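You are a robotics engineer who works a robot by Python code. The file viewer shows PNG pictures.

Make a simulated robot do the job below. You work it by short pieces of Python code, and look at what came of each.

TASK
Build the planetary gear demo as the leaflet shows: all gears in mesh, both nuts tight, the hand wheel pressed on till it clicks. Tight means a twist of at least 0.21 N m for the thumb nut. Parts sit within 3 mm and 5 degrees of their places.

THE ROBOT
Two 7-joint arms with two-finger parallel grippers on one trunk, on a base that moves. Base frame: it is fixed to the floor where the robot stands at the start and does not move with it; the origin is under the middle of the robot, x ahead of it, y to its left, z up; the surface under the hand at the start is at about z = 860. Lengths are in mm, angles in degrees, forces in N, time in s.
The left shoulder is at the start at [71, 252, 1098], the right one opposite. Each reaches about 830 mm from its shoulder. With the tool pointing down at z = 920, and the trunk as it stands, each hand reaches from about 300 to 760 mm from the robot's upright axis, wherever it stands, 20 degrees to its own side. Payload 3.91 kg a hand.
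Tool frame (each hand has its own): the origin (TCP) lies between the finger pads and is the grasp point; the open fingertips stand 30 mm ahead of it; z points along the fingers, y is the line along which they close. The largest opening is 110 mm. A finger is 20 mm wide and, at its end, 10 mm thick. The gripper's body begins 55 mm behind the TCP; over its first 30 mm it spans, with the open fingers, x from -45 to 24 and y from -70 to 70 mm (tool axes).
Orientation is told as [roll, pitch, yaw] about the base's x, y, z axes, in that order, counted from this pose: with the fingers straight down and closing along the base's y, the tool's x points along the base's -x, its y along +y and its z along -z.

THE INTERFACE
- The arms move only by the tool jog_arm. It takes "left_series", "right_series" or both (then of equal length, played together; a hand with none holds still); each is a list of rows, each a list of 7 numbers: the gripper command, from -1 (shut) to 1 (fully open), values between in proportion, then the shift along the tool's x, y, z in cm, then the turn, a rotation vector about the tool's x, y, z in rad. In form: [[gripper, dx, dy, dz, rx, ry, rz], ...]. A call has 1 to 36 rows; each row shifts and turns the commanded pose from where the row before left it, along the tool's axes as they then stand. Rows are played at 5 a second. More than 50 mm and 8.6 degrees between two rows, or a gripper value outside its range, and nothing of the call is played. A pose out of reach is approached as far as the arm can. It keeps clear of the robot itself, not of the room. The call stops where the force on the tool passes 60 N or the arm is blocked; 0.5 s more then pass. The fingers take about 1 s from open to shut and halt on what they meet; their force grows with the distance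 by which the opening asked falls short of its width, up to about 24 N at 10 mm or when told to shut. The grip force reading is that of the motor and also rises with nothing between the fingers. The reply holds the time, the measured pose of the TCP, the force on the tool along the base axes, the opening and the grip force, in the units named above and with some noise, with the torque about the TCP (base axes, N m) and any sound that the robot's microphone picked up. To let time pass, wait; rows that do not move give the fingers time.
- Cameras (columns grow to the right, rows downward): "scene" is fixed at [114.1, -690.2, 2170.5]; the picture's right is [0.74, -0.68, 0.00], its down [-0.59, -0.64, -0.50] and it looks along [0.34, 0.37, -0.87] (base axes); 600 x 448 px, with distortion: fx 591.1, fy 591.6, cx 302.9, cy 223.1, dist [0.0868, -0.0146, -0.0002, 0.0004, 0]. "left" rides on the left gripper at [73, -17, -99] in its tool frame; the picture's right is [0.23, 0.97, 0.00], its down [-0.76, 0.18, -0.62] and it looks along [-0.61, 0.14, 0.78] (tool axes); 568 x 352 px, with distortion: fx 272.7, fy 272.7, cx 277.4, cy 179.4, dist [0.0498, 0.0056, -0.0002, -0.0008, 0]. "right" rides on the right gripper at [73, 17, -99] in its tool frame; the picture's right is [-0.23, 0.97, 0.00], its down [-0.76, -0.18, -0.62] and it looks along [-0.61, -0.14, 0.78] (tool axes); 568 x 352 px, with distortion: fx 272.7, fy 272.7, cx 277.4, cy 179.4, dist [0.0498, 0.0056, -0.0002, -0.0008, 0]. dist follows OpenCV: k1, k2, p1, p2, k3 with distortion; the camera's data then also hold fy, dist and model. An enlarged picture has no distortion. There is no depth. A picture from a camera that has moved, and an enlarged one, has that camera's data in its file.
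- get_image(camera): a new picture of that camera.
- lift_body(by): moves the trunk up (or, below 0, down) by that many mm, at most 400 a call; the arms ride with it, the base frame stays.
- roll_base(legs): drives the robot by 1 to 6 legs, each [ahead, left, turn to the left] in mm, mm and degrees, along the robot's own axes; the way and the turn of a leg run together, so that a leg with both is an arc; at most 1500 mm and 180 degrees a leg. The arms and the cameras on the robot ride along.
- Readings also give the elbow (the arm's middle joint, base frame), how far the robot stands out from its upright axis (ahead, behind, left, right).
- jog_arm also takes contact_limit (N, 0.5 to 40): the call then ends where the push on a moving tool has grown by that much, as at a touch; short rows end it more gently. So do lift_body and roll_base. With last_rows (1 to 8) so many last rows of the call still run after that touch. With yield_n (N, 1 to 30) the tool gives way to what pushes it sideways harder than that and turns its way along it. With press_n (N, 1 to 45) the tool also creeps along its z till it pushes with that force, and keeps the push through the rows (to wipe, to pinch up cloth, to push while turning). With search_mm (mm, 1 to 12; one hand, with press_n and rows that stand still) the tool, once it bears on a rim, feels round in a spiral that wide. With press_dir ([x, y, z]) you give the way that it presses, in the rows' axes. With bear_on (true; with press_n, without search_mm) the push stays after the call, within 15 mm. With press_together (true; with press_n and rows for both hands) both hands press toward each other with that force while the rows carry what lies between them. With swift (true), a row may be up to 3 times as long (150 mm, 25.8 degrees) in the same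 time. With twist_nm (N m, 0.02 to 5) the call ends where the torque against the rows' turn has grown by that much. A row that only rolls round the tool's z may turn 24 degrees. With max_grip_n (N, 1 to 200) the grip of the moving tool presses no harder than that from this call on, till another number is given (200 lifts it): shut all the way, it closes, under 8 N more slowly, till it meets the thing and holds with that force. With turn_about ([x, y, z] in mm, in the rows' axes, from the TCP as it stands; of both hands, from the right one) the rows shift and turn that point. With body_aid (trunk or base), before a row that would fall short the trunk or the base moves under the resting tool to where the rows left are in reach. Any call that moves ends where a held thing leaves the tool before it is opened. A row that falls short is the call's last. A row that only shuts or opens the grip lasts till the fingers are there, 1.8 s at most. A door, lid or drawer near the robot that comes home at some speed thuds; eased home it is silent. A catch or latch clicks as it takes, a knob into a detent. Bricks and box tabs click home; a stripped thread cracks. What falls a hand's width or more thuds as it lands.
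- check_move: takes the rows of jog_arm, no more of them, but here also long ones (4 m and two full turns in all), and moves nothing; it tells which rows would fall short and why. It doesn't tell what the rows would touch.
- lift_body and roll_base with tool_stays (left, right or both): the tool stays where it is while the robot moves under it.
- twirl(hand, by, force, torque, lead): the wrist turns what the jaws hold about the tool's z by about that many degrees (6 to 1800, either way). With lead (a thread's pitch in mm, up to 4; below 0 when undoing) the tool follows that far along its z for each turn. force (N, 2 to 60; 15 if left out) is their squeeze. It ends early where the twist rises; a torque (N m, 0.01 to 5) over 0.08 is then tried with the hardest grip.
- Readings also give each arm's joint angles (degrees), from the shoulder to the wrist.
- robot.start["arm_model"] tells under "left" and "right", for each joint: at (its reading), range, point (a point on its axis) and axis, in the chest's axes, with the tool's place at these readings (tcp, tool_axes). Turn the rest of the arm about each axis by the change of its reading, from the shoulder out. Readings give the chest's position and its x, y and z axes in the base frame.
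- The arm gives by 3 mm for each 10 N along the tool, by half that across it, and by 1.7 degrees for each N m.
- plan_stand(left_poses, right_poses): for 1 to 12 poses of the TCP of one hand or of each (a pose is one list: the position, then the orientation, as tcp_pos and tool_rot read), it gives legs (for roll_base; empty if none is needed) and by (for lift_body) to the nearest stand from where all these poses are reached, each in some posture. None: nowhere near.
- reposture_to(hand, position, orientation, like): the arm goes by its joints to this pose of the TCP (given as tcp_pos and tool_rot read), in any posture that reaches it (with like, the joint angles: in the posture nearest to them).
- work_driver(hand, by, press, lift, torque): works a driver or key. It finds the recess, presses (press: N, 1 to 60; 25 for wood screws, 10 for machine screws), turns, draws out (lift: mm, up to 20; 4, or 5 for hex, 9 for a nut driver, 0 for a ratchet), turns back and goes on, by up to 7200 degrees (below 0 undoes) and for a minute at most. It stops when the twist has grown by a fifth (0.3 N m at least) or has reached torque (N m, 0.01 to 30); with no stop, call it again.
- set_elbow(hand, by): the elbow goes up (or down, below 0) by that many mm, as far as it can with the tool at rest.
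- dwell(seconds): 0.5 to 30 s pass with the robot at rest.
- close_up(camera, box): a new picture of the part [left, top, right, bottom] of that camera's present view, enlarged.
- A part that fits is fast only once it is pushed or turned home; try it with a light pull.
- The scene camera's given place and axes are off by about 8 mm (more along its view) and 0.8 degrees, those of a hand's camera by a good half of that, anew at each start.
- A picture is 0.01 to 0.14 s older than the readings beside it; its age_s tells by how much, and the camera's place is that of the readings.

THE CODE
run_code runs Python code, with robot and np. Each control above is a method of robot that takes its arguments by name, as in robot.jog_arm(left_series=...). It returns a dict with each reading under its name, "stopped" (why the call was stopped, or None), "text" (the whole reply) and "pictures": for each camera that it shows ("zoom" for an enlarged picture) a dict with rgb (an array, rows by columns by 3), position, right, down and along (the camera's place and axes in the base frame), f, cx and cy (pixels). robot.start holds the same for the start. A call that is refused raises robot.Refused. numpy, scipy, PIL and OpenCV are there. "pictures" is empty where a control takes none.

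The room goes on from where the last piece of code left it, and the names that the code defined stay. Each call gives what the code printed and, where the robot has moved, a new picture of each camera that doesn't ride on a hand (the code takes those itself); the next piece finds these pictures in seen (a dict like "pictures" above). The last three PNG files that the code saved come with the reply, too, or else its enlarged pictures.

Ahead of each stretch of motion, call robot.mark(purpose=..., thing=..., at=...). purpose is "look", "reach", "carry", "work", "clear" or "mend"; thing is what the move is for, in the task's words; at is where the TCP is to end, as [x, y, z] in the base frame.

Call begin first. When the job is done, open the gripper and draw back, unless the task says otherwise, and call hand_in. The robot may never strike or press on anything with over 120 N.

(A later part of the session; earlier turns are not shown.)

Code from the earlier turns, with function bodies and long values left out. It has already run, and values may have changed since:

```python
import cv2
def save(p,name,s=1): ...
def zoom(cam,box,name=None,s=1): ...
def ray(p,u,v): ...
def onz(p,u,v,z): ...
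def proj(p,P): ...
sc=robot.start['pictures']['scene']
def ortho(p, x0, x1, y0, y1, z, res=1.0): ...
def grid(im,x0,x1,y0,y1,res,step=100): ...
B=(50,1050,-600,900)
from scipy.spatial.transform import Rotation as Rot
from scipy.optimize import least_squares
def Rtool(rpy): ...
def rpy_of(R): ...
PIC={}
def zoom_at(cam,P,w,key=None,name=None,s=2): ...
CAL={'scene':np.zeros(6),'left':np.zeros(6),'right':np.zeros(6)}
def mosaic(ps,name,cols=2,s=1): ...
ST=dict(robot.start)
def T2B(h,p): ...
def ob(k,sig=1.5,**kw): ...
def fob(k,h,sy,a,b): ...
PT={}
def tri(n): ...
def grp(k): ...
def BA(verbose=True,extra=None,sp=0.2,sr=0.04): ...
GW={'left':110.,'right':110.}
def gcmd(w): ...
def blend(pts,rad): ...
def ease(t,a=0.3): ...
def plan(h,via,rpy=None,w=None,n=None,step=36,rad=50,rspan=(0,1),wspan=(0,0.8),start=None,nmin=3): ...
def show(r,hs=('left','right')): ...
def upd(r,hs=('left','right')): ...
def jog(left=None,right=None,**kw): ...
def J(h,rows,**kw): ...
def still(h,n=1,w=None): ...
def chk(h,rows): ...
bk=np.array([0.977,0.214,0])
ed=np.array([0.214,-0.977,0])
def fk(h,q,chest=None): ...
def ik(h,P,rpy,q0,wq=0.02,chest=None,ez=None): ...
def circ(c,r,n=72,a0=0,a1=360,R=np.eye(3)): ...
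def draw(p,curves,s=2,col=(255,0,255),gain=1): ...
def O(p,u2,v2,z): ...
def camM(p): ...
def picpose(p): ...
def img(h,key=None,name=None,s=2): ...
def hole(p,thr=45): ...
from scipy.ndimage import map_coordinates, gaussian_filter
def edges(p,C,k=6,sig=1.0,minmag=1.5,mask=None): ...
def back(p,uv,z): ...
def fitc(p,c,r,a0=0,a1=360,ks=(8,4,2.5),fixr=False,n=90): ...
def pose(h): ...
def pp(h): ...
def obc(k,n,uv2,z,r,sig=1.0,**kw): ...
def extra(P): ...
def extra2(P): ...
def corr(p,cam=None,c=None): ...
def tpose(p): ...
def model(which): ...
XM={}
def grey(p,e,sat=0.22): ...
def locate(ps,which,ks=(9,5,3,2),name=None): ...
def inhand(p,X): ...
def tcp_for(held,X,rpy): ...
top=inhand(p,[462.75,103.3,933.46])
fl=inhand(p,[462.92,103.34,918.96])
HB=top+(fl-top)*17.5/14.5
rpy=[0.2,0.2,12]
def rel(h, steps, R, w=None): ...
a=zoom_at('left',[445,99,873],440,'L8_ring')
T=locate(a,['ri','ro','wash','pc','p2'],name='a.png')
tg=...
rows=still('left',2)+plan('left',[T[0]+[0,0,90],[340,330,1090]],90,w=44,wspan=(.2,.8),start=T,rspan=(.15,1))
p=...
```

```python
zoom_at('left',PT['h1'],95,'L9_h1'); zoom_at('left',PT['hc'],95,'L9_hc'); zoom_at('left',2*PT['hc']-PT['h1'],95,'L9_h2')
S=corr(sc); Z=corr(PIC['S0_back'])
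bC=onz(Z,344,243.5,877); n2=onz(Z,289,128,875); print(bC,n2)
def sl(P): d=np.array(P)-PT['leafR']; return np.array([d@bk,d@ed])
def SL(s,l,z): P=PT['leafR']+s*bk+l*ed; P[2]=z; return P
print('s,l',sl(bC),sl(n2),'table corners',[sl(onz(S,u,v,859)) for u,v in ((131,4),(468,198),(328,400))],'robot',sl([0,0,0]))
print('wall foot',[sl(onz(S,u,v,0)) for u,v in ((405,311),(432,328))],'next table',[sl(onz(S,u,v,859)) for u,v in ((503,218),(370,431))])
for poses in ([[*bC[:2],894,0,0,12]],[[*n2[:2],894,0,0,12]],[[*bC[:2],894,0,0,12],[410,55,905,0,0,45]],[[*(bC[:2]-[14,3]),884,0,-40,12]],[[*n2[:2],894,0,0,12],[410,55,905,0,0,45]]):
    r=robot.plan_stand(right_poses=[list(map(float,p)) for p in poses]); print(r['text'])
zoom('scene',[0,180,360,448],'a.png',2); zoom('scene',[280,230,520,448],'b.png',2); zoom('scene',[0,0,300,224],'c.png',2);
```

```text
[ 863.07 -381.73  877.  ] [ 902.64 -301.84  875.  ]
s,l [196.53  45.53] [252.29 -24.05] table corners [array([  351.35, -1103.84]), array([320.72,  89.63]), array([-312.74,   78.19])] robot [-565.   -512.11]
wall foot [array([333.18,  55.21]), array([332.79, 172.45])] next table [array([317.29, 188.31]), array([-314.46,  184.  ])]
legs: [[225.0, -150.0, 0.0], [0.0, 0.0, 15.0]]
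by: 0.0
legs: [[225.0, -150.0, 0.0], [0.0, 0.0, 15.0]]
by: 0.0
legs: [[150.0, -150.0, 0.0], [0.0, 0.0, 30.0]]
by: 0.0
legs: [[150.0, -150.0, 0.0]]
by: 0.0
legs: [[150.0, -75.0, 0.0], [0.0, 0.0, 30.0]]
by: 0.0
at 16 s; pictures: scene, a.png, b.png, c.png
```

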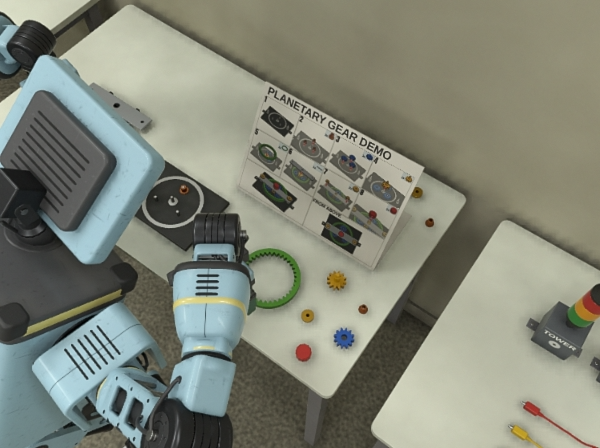

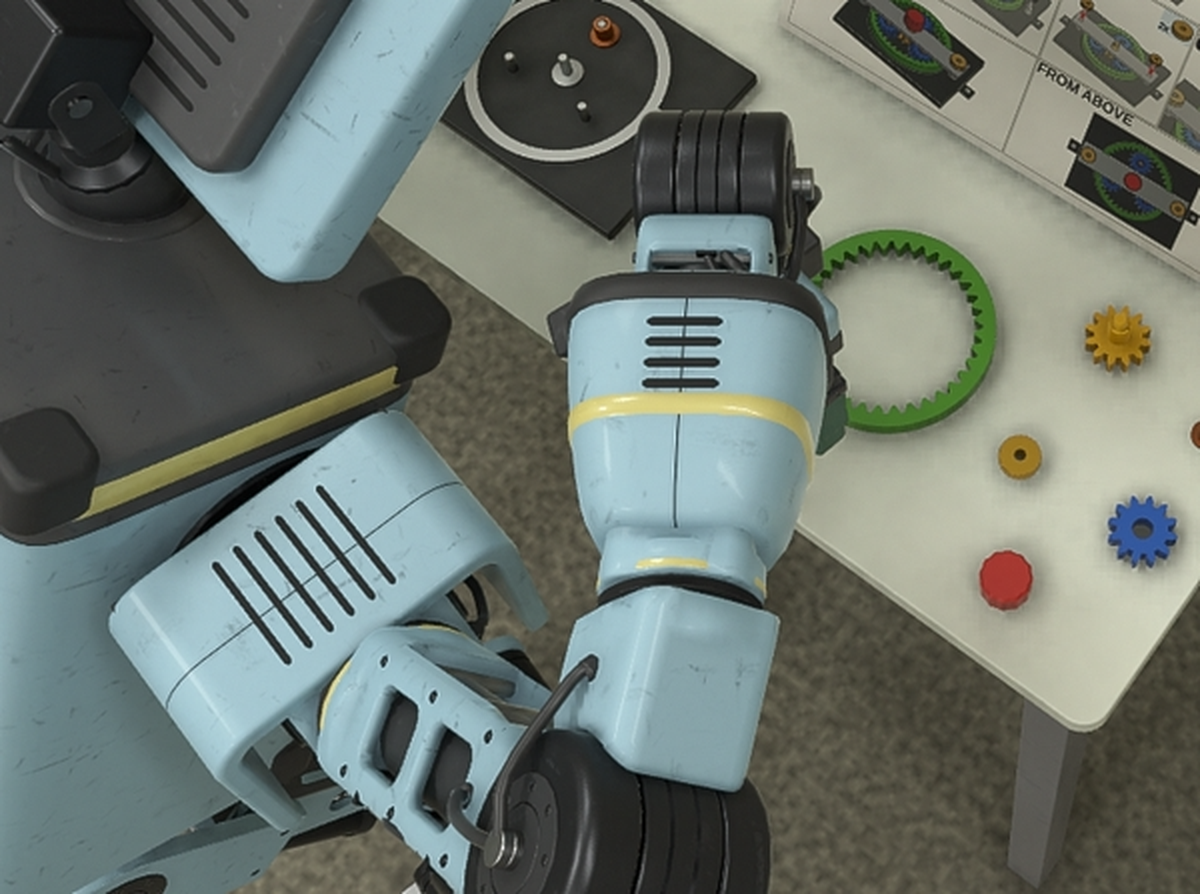

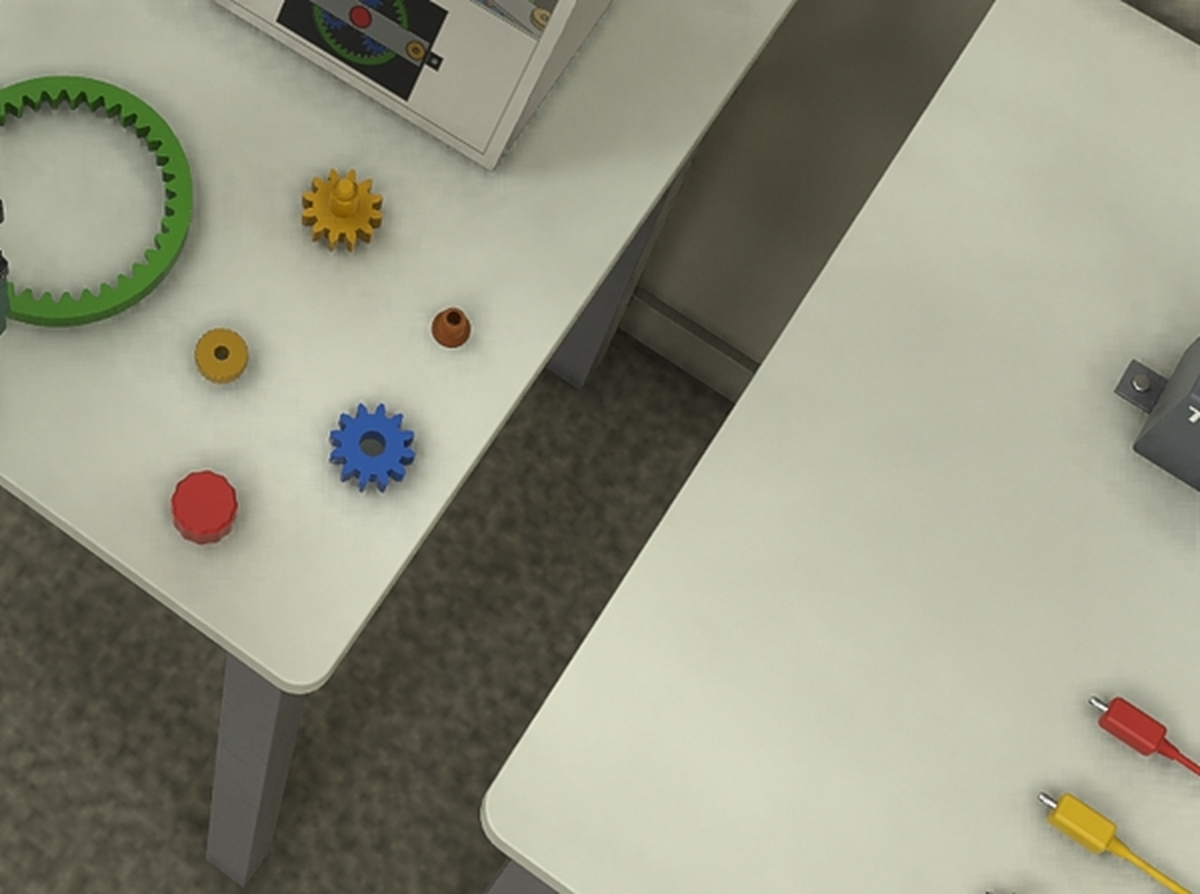

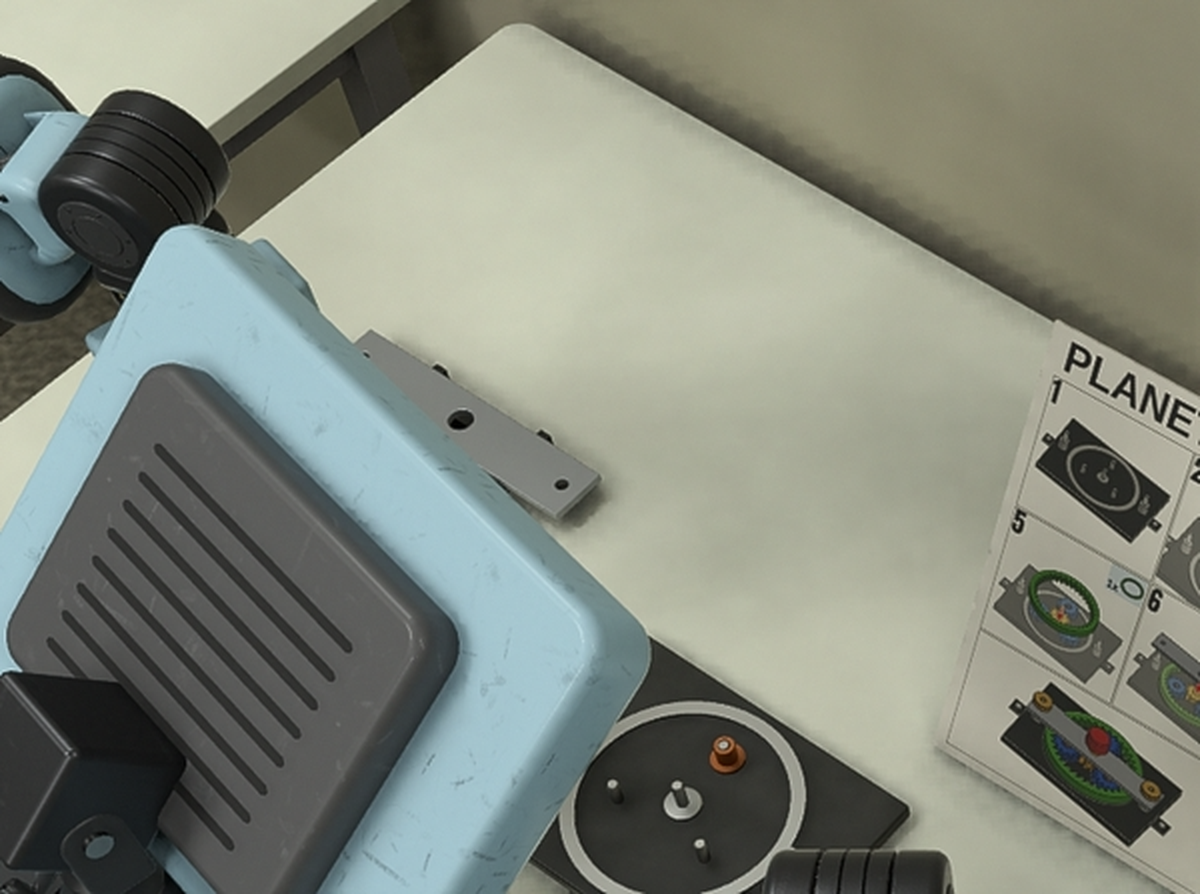

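```python
robot.mark(purpose="reach",thing="second bush",at=[574,-431,895])
r=upd(robot.reposture_to(hand='right',position=[574,-431,980],orientation=[0,0,12],like=[130,56,-93,77,95,-96,8])); pp('right')
a=zoom_at('right',PT['bB']-[0,0,8],95,'R1_bB','a.png')
img('right','R1_full','b.png')
zoom_at('right',PT['sunT']-[0,0,20],140,'R1_sun','c.png'); zoom_at('right',PT['leafR'],95,'R1_leaf');
```

```text
left [341.6, 326.8, 1090.3] [0.1, -0.1, 89.7] F [-0.5, 0.2, -0.5] T [-0.03, -0.02, 0.03] w 42.9 g 0.1 q [152.7, 73.1, -88.8, 128.1, 118.7, -109.2, 149.7]
right [573.7, -431.5, 979.7] [-0.1, -0.1, 11.9] F [0.3, 0.3, 0.3] T [-0.03, -0.02, -0.02] w 110.2 g 0.1 q [127.1, 56.3, -88.6, 77.1, 92.2, -98.1, 9.1]
  t 20.5 stopped: None 
right campose [ 574.5  -430.35  978.15] [ 0.1  -0.04 11.75]
at 20 s; pictures: scene, a.png, b.png, c.png
```

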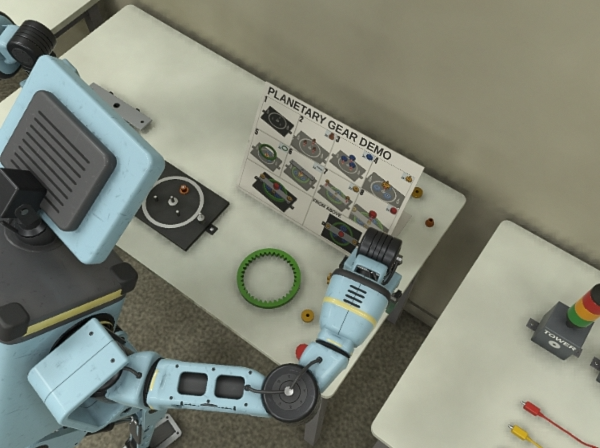

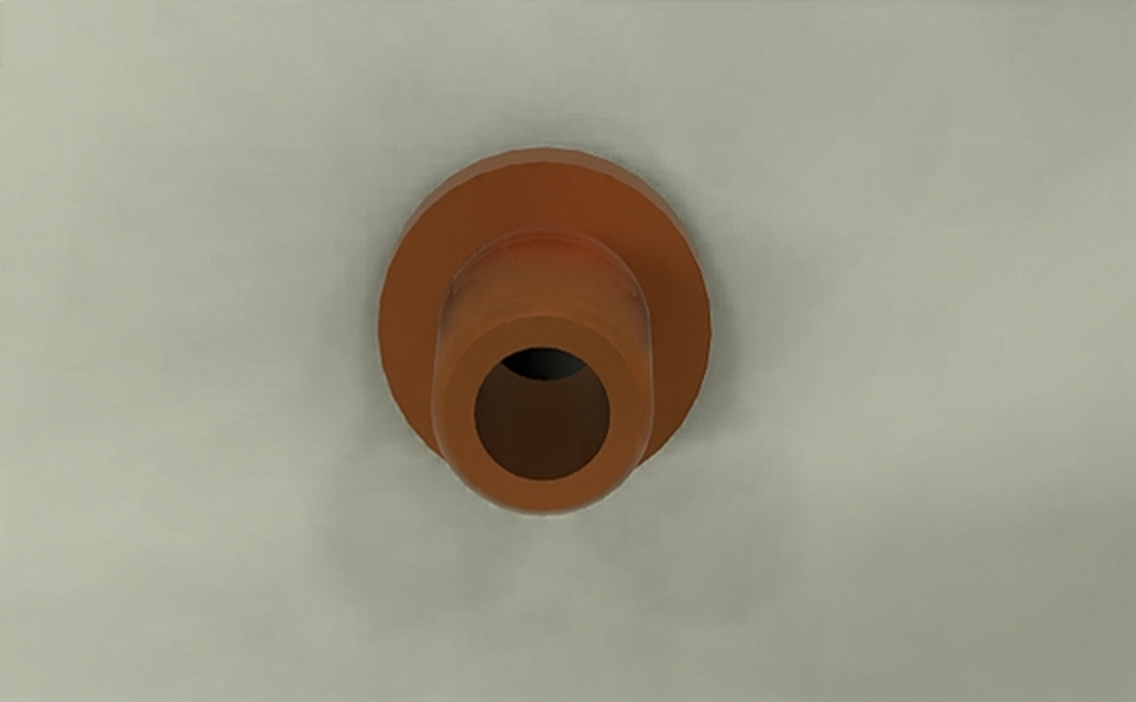

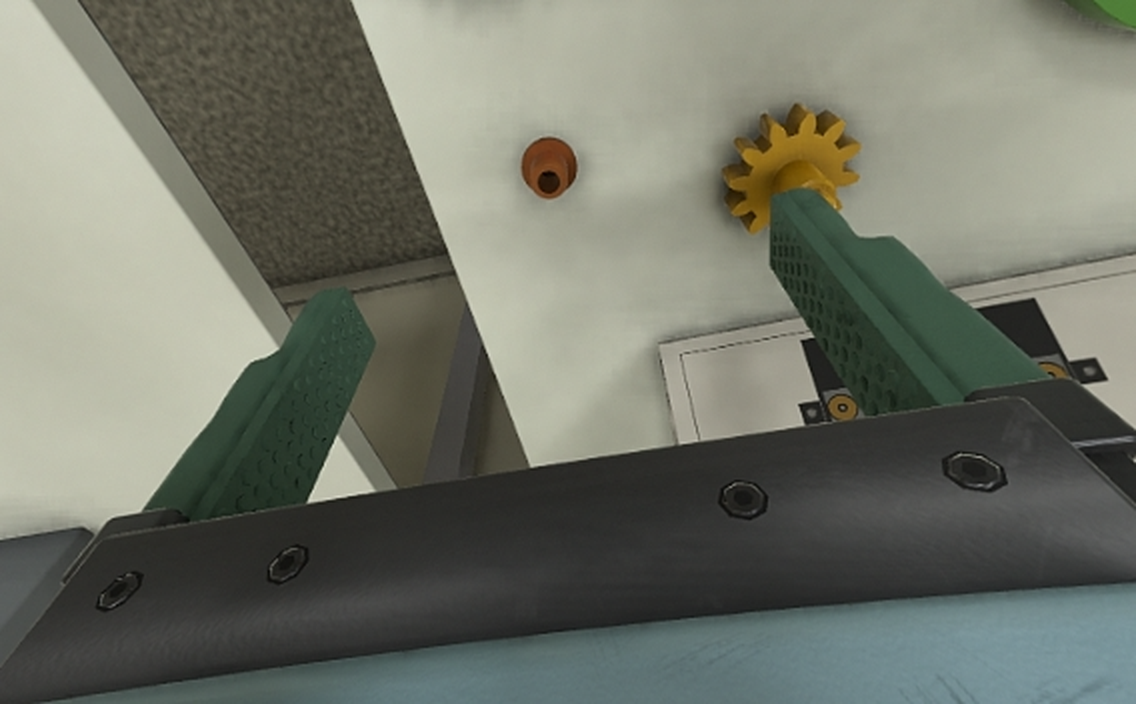

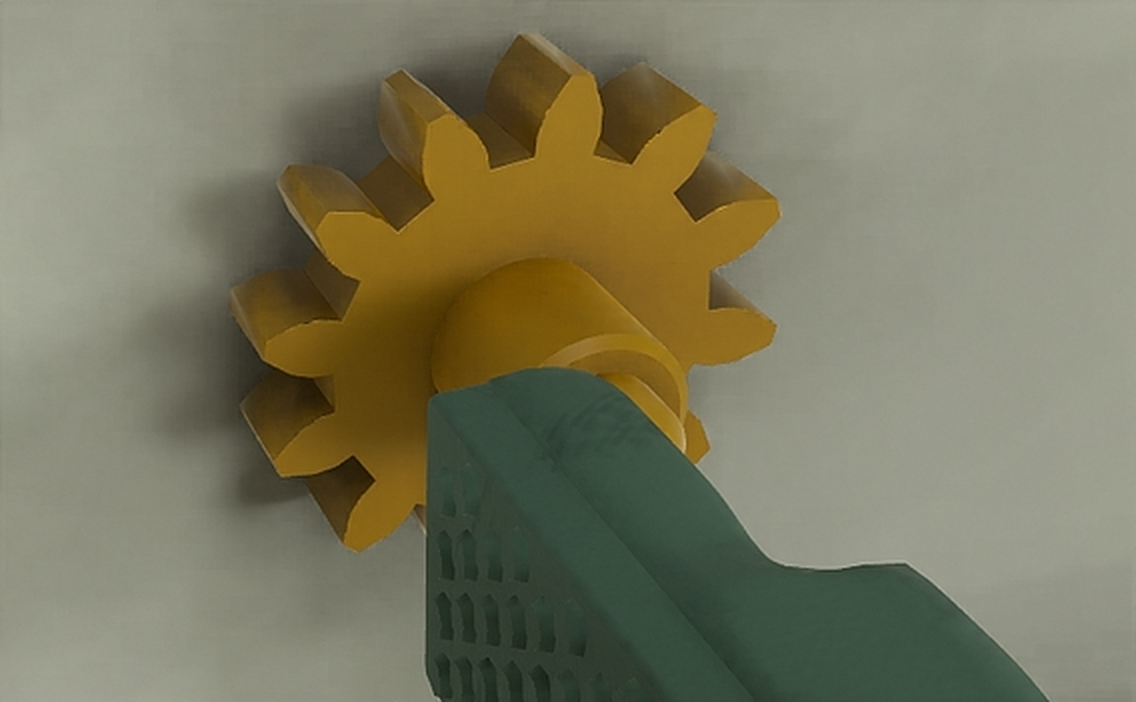

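```python
def fit3(p,c0,r,**kw):
    c,rr_,e,m=fitc(p,c0,r,**kw); o=corr(p)['position']; return o+(c-o)*r/rr_,e,m
p=PIC['R1_bB']; c=fitc(p,O(p,542,413,877),4.17); print(c,fit3(p,c[0],4.17),fit3(p,c[0]-[0,0,14.5],10.9,a0=70,a1=320,ks=(4,3,2)))
X=c[0]
r=J('right',plan('right',[[X[0],X[1],940],[X[0],X[1],895]],12,38,n=6,wspan=(0,.5)))
P,R=pp('right')
def darkhole(p,z):
    g=p['rgb'].astype(float); m=((g[...,0]>g[...,1]*1.35)&(g[...,0]>g[...,2]*1.6)).astype(np.uint8)
    v=gaussian_filter(g[...,0],6); mm=cv2.erode(m,np.ones((31,31)))
    if mm.sum()==0: return None
    thr=v[mm>0].min()+18; d=((g[...,0]<thr)&(m>0)).astype(np.uint8); d=cv2.morphologyEx(d,cv2.MORPH_CLOSE,np.ones((7,7)))
    dt=cv2.distanceTransform(d,cv2.DIST_L2,5); v_,u_=np.unravel_index(np.argmax(dt),dt.shape)
    return back(p,[[u_,v_]],z)[0]
a=zoom_at('right',X-[0,0,10],110,'R2_bB','a.png')
c0=darkhole(a,877); c=fit3(a,c0,4.17,ks=(10,5,3)); print(c,inhand(a,c[0]))
ih=inhand(a,c[0])
if np.linalg.norm(ih[:2])<3 and 15.5<ih[2]<21:
    r=J('right',still('right',1,0))
    b=zoom_at('right',X-[0,0,10],110,'R3_bB','b.png')
```

```text
(array([ 576.2 , -432.32,  877.  ]), np.float64(4.184331030966194), np.float64(0.004720931173663345), 90) (array([ 575.95, -432.31,  877.68]), np.float64(0.004721113840887359), 90) (array([ 576.72, -432.27,  861.3 ]), np.float64(0.013860220572520454), 90)
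right [576.4, -434.8, 896.6] [-0.2, 0.2, 12.4] F [-0.6, 0.3, -0.7] T [0.01, -0.01, -0.02] w 38.3 g 0.0 q [118.0, 56.8, -89.1, 77.5, 89.0, -89.1, 8.3]
  t 21.9 stopped: None {"right joints allow a turn about the tool's z of": [160.0, -180.0]}
right campose [ 577.19 -432.45  895.64] [-0.05 -0.   12.33]
(array([ 575.89, -432.01,  877.35]), np.float64(0.004727059292374491), 90) [ 1.18  0.73 18.3 ]
right [576.4, -434.8, 896.7] [-0.2, 0.1, 12.4] F [0.2, 1.4, -0.1] T [0.02, 0.0, 0.0] w 13.2 g 24.1 q [118.0, 56.8, -89.1, 77.5, 89.0, -89.1, 8.3]
  t 22.9 stopped: None {'left_mean force': [0.08, -0.12, 0.03], 'right_mean force': [0.14, -0.08, -0.12], "right joints allow a turn about the tool's z of": [160.0, -180.0]}
at 23 s; pictures: scene, a.png, b.png
```

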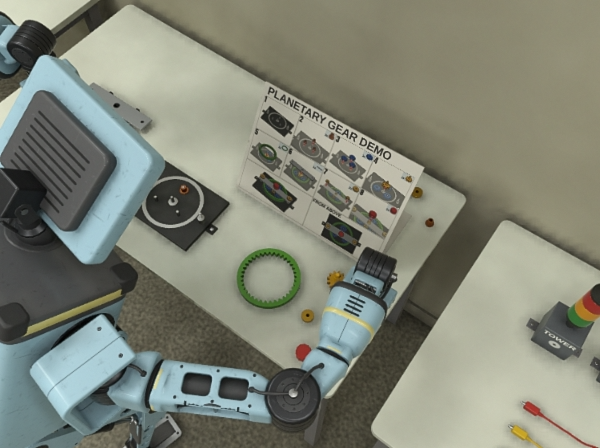

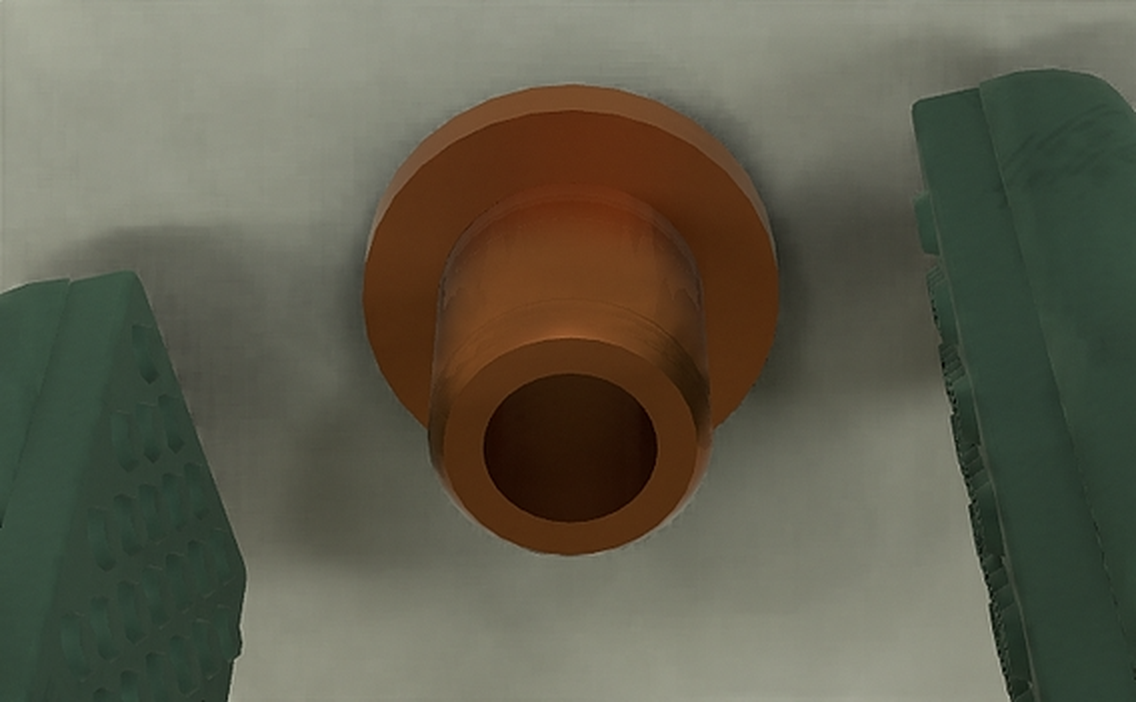

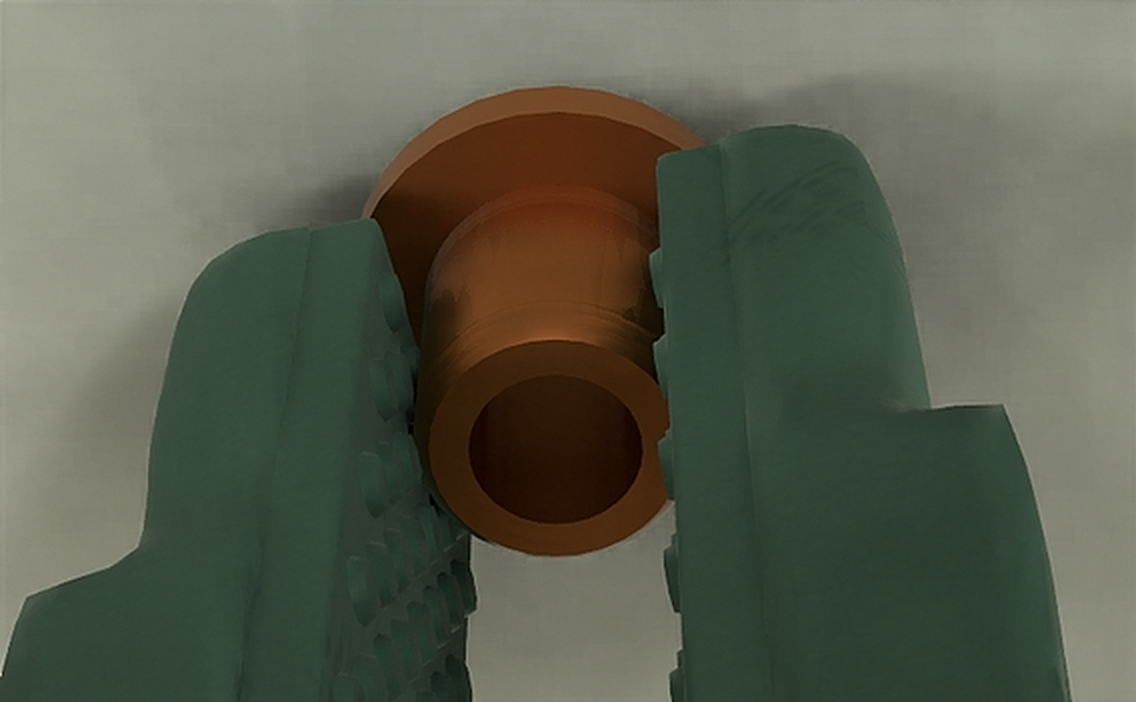

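```python
def bush_inhand(h,key,name=None):
    P,R=pose(h); p=zoom_at(h,P+R@[0,0,26],110,key,name)
    c0=darkhole(p,P[2]-18); c,e,m=fit3(p,c0,4.17,ks=(10,5,3))
    f=fitc(p,c-[0,0,14.5],10.9,rpy_of(R)[2]+150,rpy_of(R)[2]+210,fixr=True)
    top=inhand(p,c); fl=inhand(p,f[0]); print('top',top,e,'flange',fl,f[2])
    return top+(fl-top)*17.5/14.5
HB=bush_inhand('right','R3_b')
rpy=[0,0,55]; tg=tcp_for(HB,PT['p2']+[0,0,7],rpy); P,R=pose('right')
rows=plan('right',[[P[0],P[1],980],[tg[0],tg[1],985],tg],rpy,rad=45)
chk('right',rows)
robot.mark(purpose="carry",thing="second bush",at=[float(tg[0]),float(tg[1]),907])
r=J('right',rows); pp('right')
a=zoom_at('right',PT['p2'],480,'R4_ring')
T=locate(a,['ri','ro','wash','pc','sL','shL'],name='a.png')
HB=bush_inhand('right','R4_b','b.png')
print('offset',T[0]+T[1]@HB-PT['p2'])
```

```text
top [ 1.21  0.01 18.38] 0.005532705777778979 flange [ 0.94  0.03 32.88] 0.011896447085680606
right 28 every row is in reach
right [397.4, 128.3, 930.2] [-0.1, 0.4, 54.7] F [-0.2, 0.1, -0.6] T [0.0, 0.03, -0.02] w 13.1 g 24.1 q [123.3, -7.3, -89.9, 88.0, 93.6, -90.0, 40.7]
  t 28.8 stopped: None {"right joints allow a turn about the tool's z of": [130.0, -210.0]}
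right campose [397.95 128.38 928.59] [-0.09  0.28 54.59]
ri:157/0.08 ro:142/0.10 wash:45/0.06 pc:22/0.06 sL:19/0.10 shL:19/0.32 
 d [-0.02  1.02 -1.49  0.06  0.07 -0.28] true pose [397.72 128.32 930.32] [-0.2   0.37 54.85]
top [ 4.19  1.27 13.17] 0.1174863759526219 flange [ 3.89  2.48 27.67] 0.10655065659361629
offset [-3.17 -0.24 11.26]
at 29 s; pictures: scene, a.png, b.png
```

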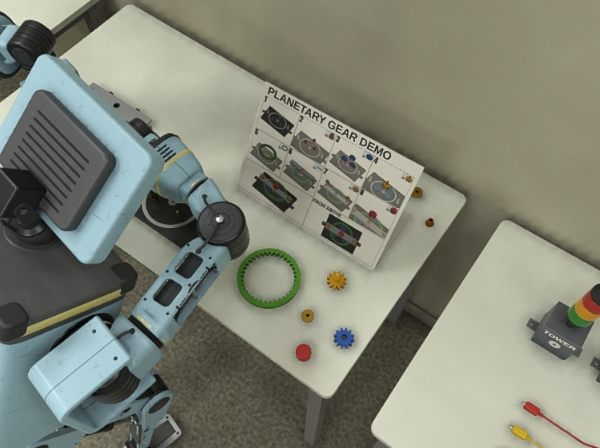

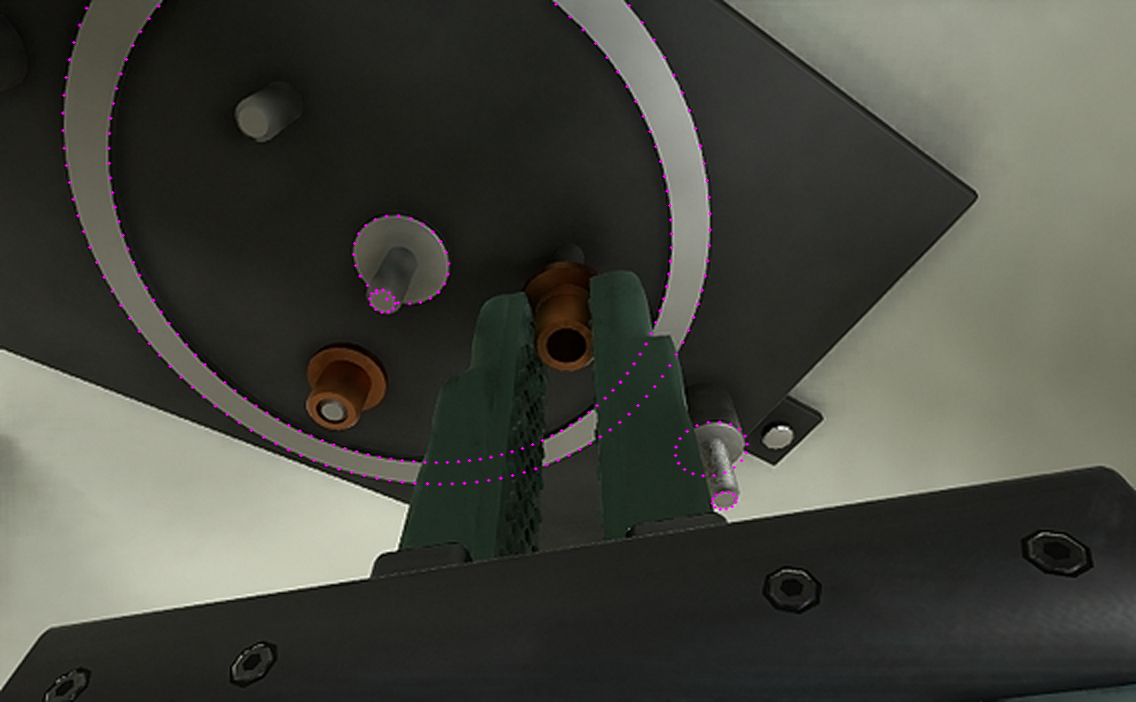

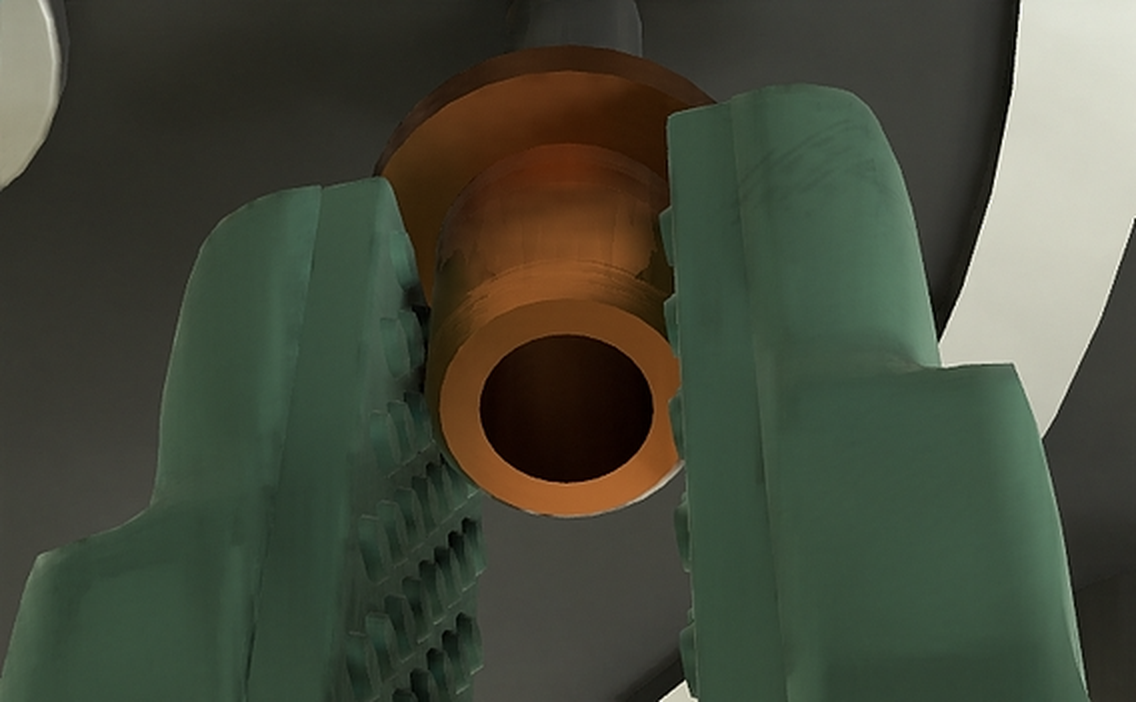

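```python
import inspect
def bush_inhand(h,key,name=None,top0=(0.5,0,18)):
    P,R=pose(h); p=zoom_at(h,P+R@[0,0,26],110,key,name); best=None
    for dx in (0,-1,1,-2,2):
        try: o=fit3(p,P+R@(np.array(top0)+[dx,0,0]),4.17,ks=(10,6,4,3))
        except Exception: continue
        if o[2]>70 and (best is None or o[1]<best[1]): best=o
        if best and best[1]<0.012: break
    c,e,m=best
    f=fitc(p,c-[0,0,14.5],10.9,rpy_of(R)[2]+150,rpy_of(R)[2]+210,fixr=True,ks=(5,3,2))
    top=inhand(p,c); fl=inhand(p,f[0]); print('top',top,e,'flange',fl,f[2])
    return top+(fl-top)*17.5/14.5
def locate(ps,which,ks=(9,5,3,2),name=None,sr=0.3):
    if isinstance(ps,dict): ps=[ps]
    M=model(which); d=ps[0].get('d',np.zeros(6))
    for k in ks:
        E=[]
        for p in ps:
            p['d']=d
            for n,(c,r,m) in M.items():
                sc_=np.linalg.norm(c-p['position'])/p['f']
                if r/sc_<k: continue
                e=edges(p,circ(c,r,m),k,minmag=2.5)
                if n not in XM: e=grey(p,e)
                if len(e)>3: E.append((p,n,c,r,e))
        def f(x,rep=False):
            res=[]
            for p,n,c,r,e in E:
                p['d']=x; v=(np.linalg.norm((back(p,e,c[2])-c)[:,:2],axis=1)-r)
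                if rep: print('%s:%d/%.2f'%(n,len(v),np.median(abs(v))),end=' ')
                v=v/(0.05*k); res.append(np.sign(v)*np.sqrt(np.log1p(v*v))*0.6)
            return np.concatenate(res+[x/[2,2,2,sr,sr,sr]])
        d=least_squares(f,d,x_scale=[1,1,1,.1,.1,.1]).x
    f(d,True)
    for p in ps: p['d']=d
    P,R=tpose(ps[0]); print('\n d',d,'true pose',P,rpy_of(R))
    if name: mosaic([draw(p,[circ(c,r,m//2) for c,r,m in M.values()]) for p in ps],name,1)
    return P,R
HB=bush_inhand('right','R4_b',top0=(1.2,0,18.4))
a=PIC['R4_ring']; b=zoom_at('right',PT['pc'],200,'R4_pc'); c=zoom_at('right',PT['sL'],140,'R4_sL')
T=locate([a,b,c],['ri','ro','wash','pc','sL','p3','p1'],ks=(4,3,2),name='a.png')
print('offset',T[0]+T[1]@HB-PT['p2'])
```

```text
top [ 0.89 -0.06 18.88] 0.0038019897923544654 flange [ 0.68 -0.03 33.38] 0.010535276574567654
ri:157/0.05 ro:142/0.15 wash:44/0.08 pc:21/0.06 sL:18/0.32 p3:17/0.22 ri:53/0.16 ro:27/0.10 wash:45/0.08 pc:21/0.06 p1:4/0.11 ro:8/0.08 sL:22/0.05 
 d [ 0.17  0.97 -1.34  0.02 -0.06 -0.11] true pose [397.85 128.35 930.22] [-0.21  0.33 54.64]
offset [1.07 0.79 5.45]
at 29 s; pictures: none, as the robot has not moved
```

```python
r=J('right',rel('right',[(-1.07,-.79,-2),(0,0,-3),(0,0,-4),(0,0,-5),(0,0,-5),(0,0,-3.5),(0,0,-1.5)],T[1]),contact_limit=8)
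a=zoom_at('right',PT['p2'],480,'R5_ring')
T=locate(a,['ri','ro','wash','pc','p3'],name='d.png')
print('offset',T[0]+T[1]@HB-PT['p2'])
b=zoom_at('right',PT['p2']-[0,0,8],110,'R5_b','b.png')
```

```text
right [396.1, 125.4, 907.9] [-0.1, 0.2, 55.2] F [0.4, -0.2, 2.8] T [-0.01, -0.02, 0.02] w 13.1 g 24.1 q [122.3, -7.1, -92.5, 88.9, 92.5, -87.6, 40.7]
  t 30.5 stopped: None {"right joints allow a turn about the tool's z of": [130.0, -210.0]}
ri:153/0.07 ro:139/0.11 wash:45/0.07 pc:21/0.08 p3:19/0.07 
 d [-0.18  0.58  0.16  0.01 -0.32  0.04] true pose [396.08 127.05 908.64] [-0.2   0.3  54.85]
offset [ -0.69  -0.49 -16.14]
at 31 s; pictures: scene, d.png, b.png
```

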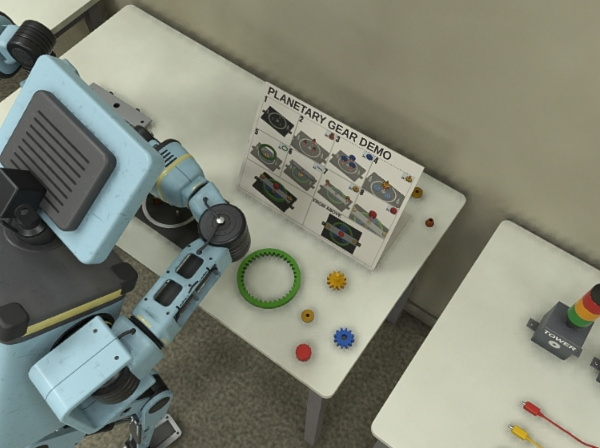

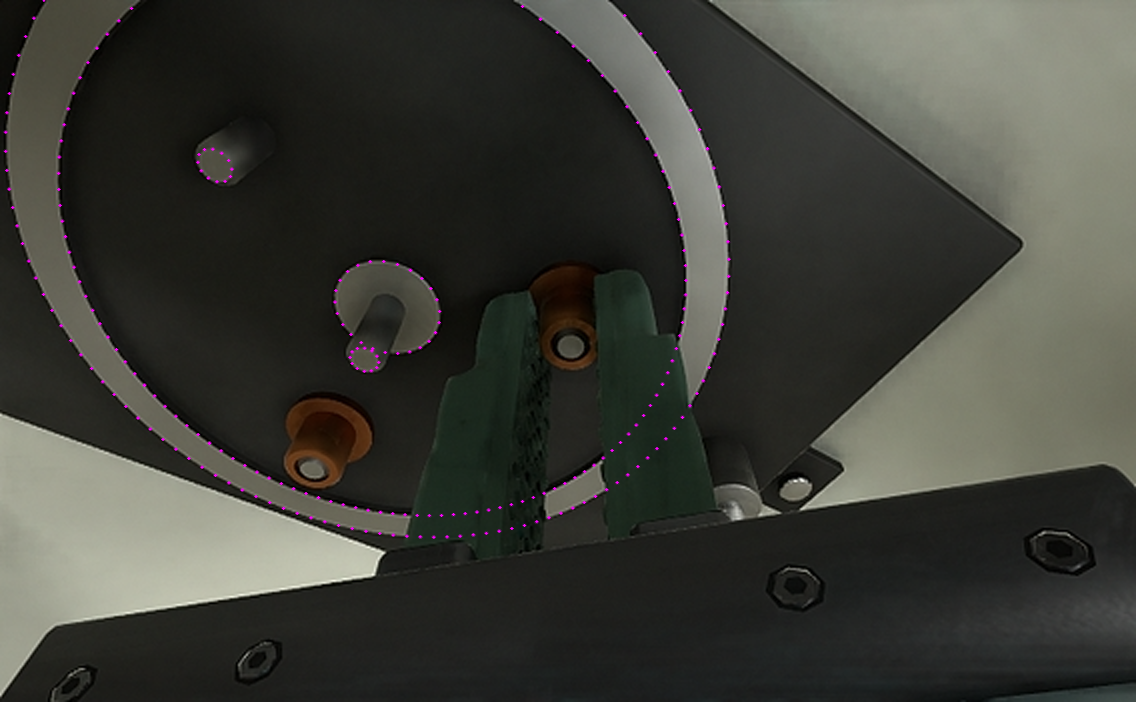

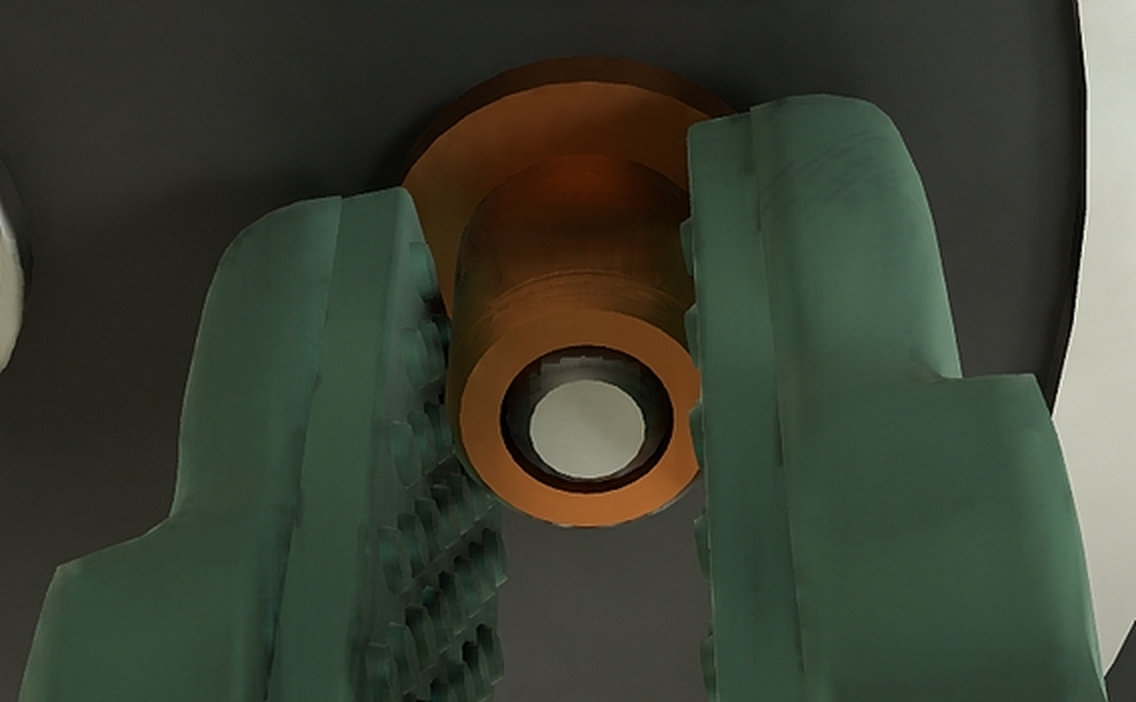

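```python
z=zoom('scene',[40,270,280,448],'a.png',2); z['cam']='scene'; PIC['S10_robot']=z
p=img('scene'); Bb=(-400,700,-800,300)
save(grid(ortho(corr(p),*Bb,200,1.25),*Bb,1.25),'b.png')
S=corr(p)
for zz in (0,150,300,450): print(zz,onz(S,181,433,zz),onz(S,169,415,zz))
print('leg foot',onz(S,328.5,407,0) , sl(onz(S,312,446,0)),onz(S,312,446,0))
print(ST['stands out'],ST['trunk travel left (down, up)'],ST['chest position'])
```

```text
0 [  98.29 -137.64    0.  ] [103.33 -61.19   0.  ]
150 [  99.27 -177.1   150.  ] [ 103.95 -105.98  150.  ]
300 [ 100.25 -216.56  300.  ] [ 104.58 -150.78  300.  ]
450 [ 101.23 -256.02  450.  ] [ 105.21 -195.57  450.  ]
leg foot [ 530.6  -420.91    0.  ] [-276.17   37.36] [ 399.64 -474.87    0.  ]
[466.0, 303.0, 629.0, 313.0] [-363.0, 152.0] [53.1, -0.3, 1107.3]
at 31 s; pictures: a.png, b.png
```

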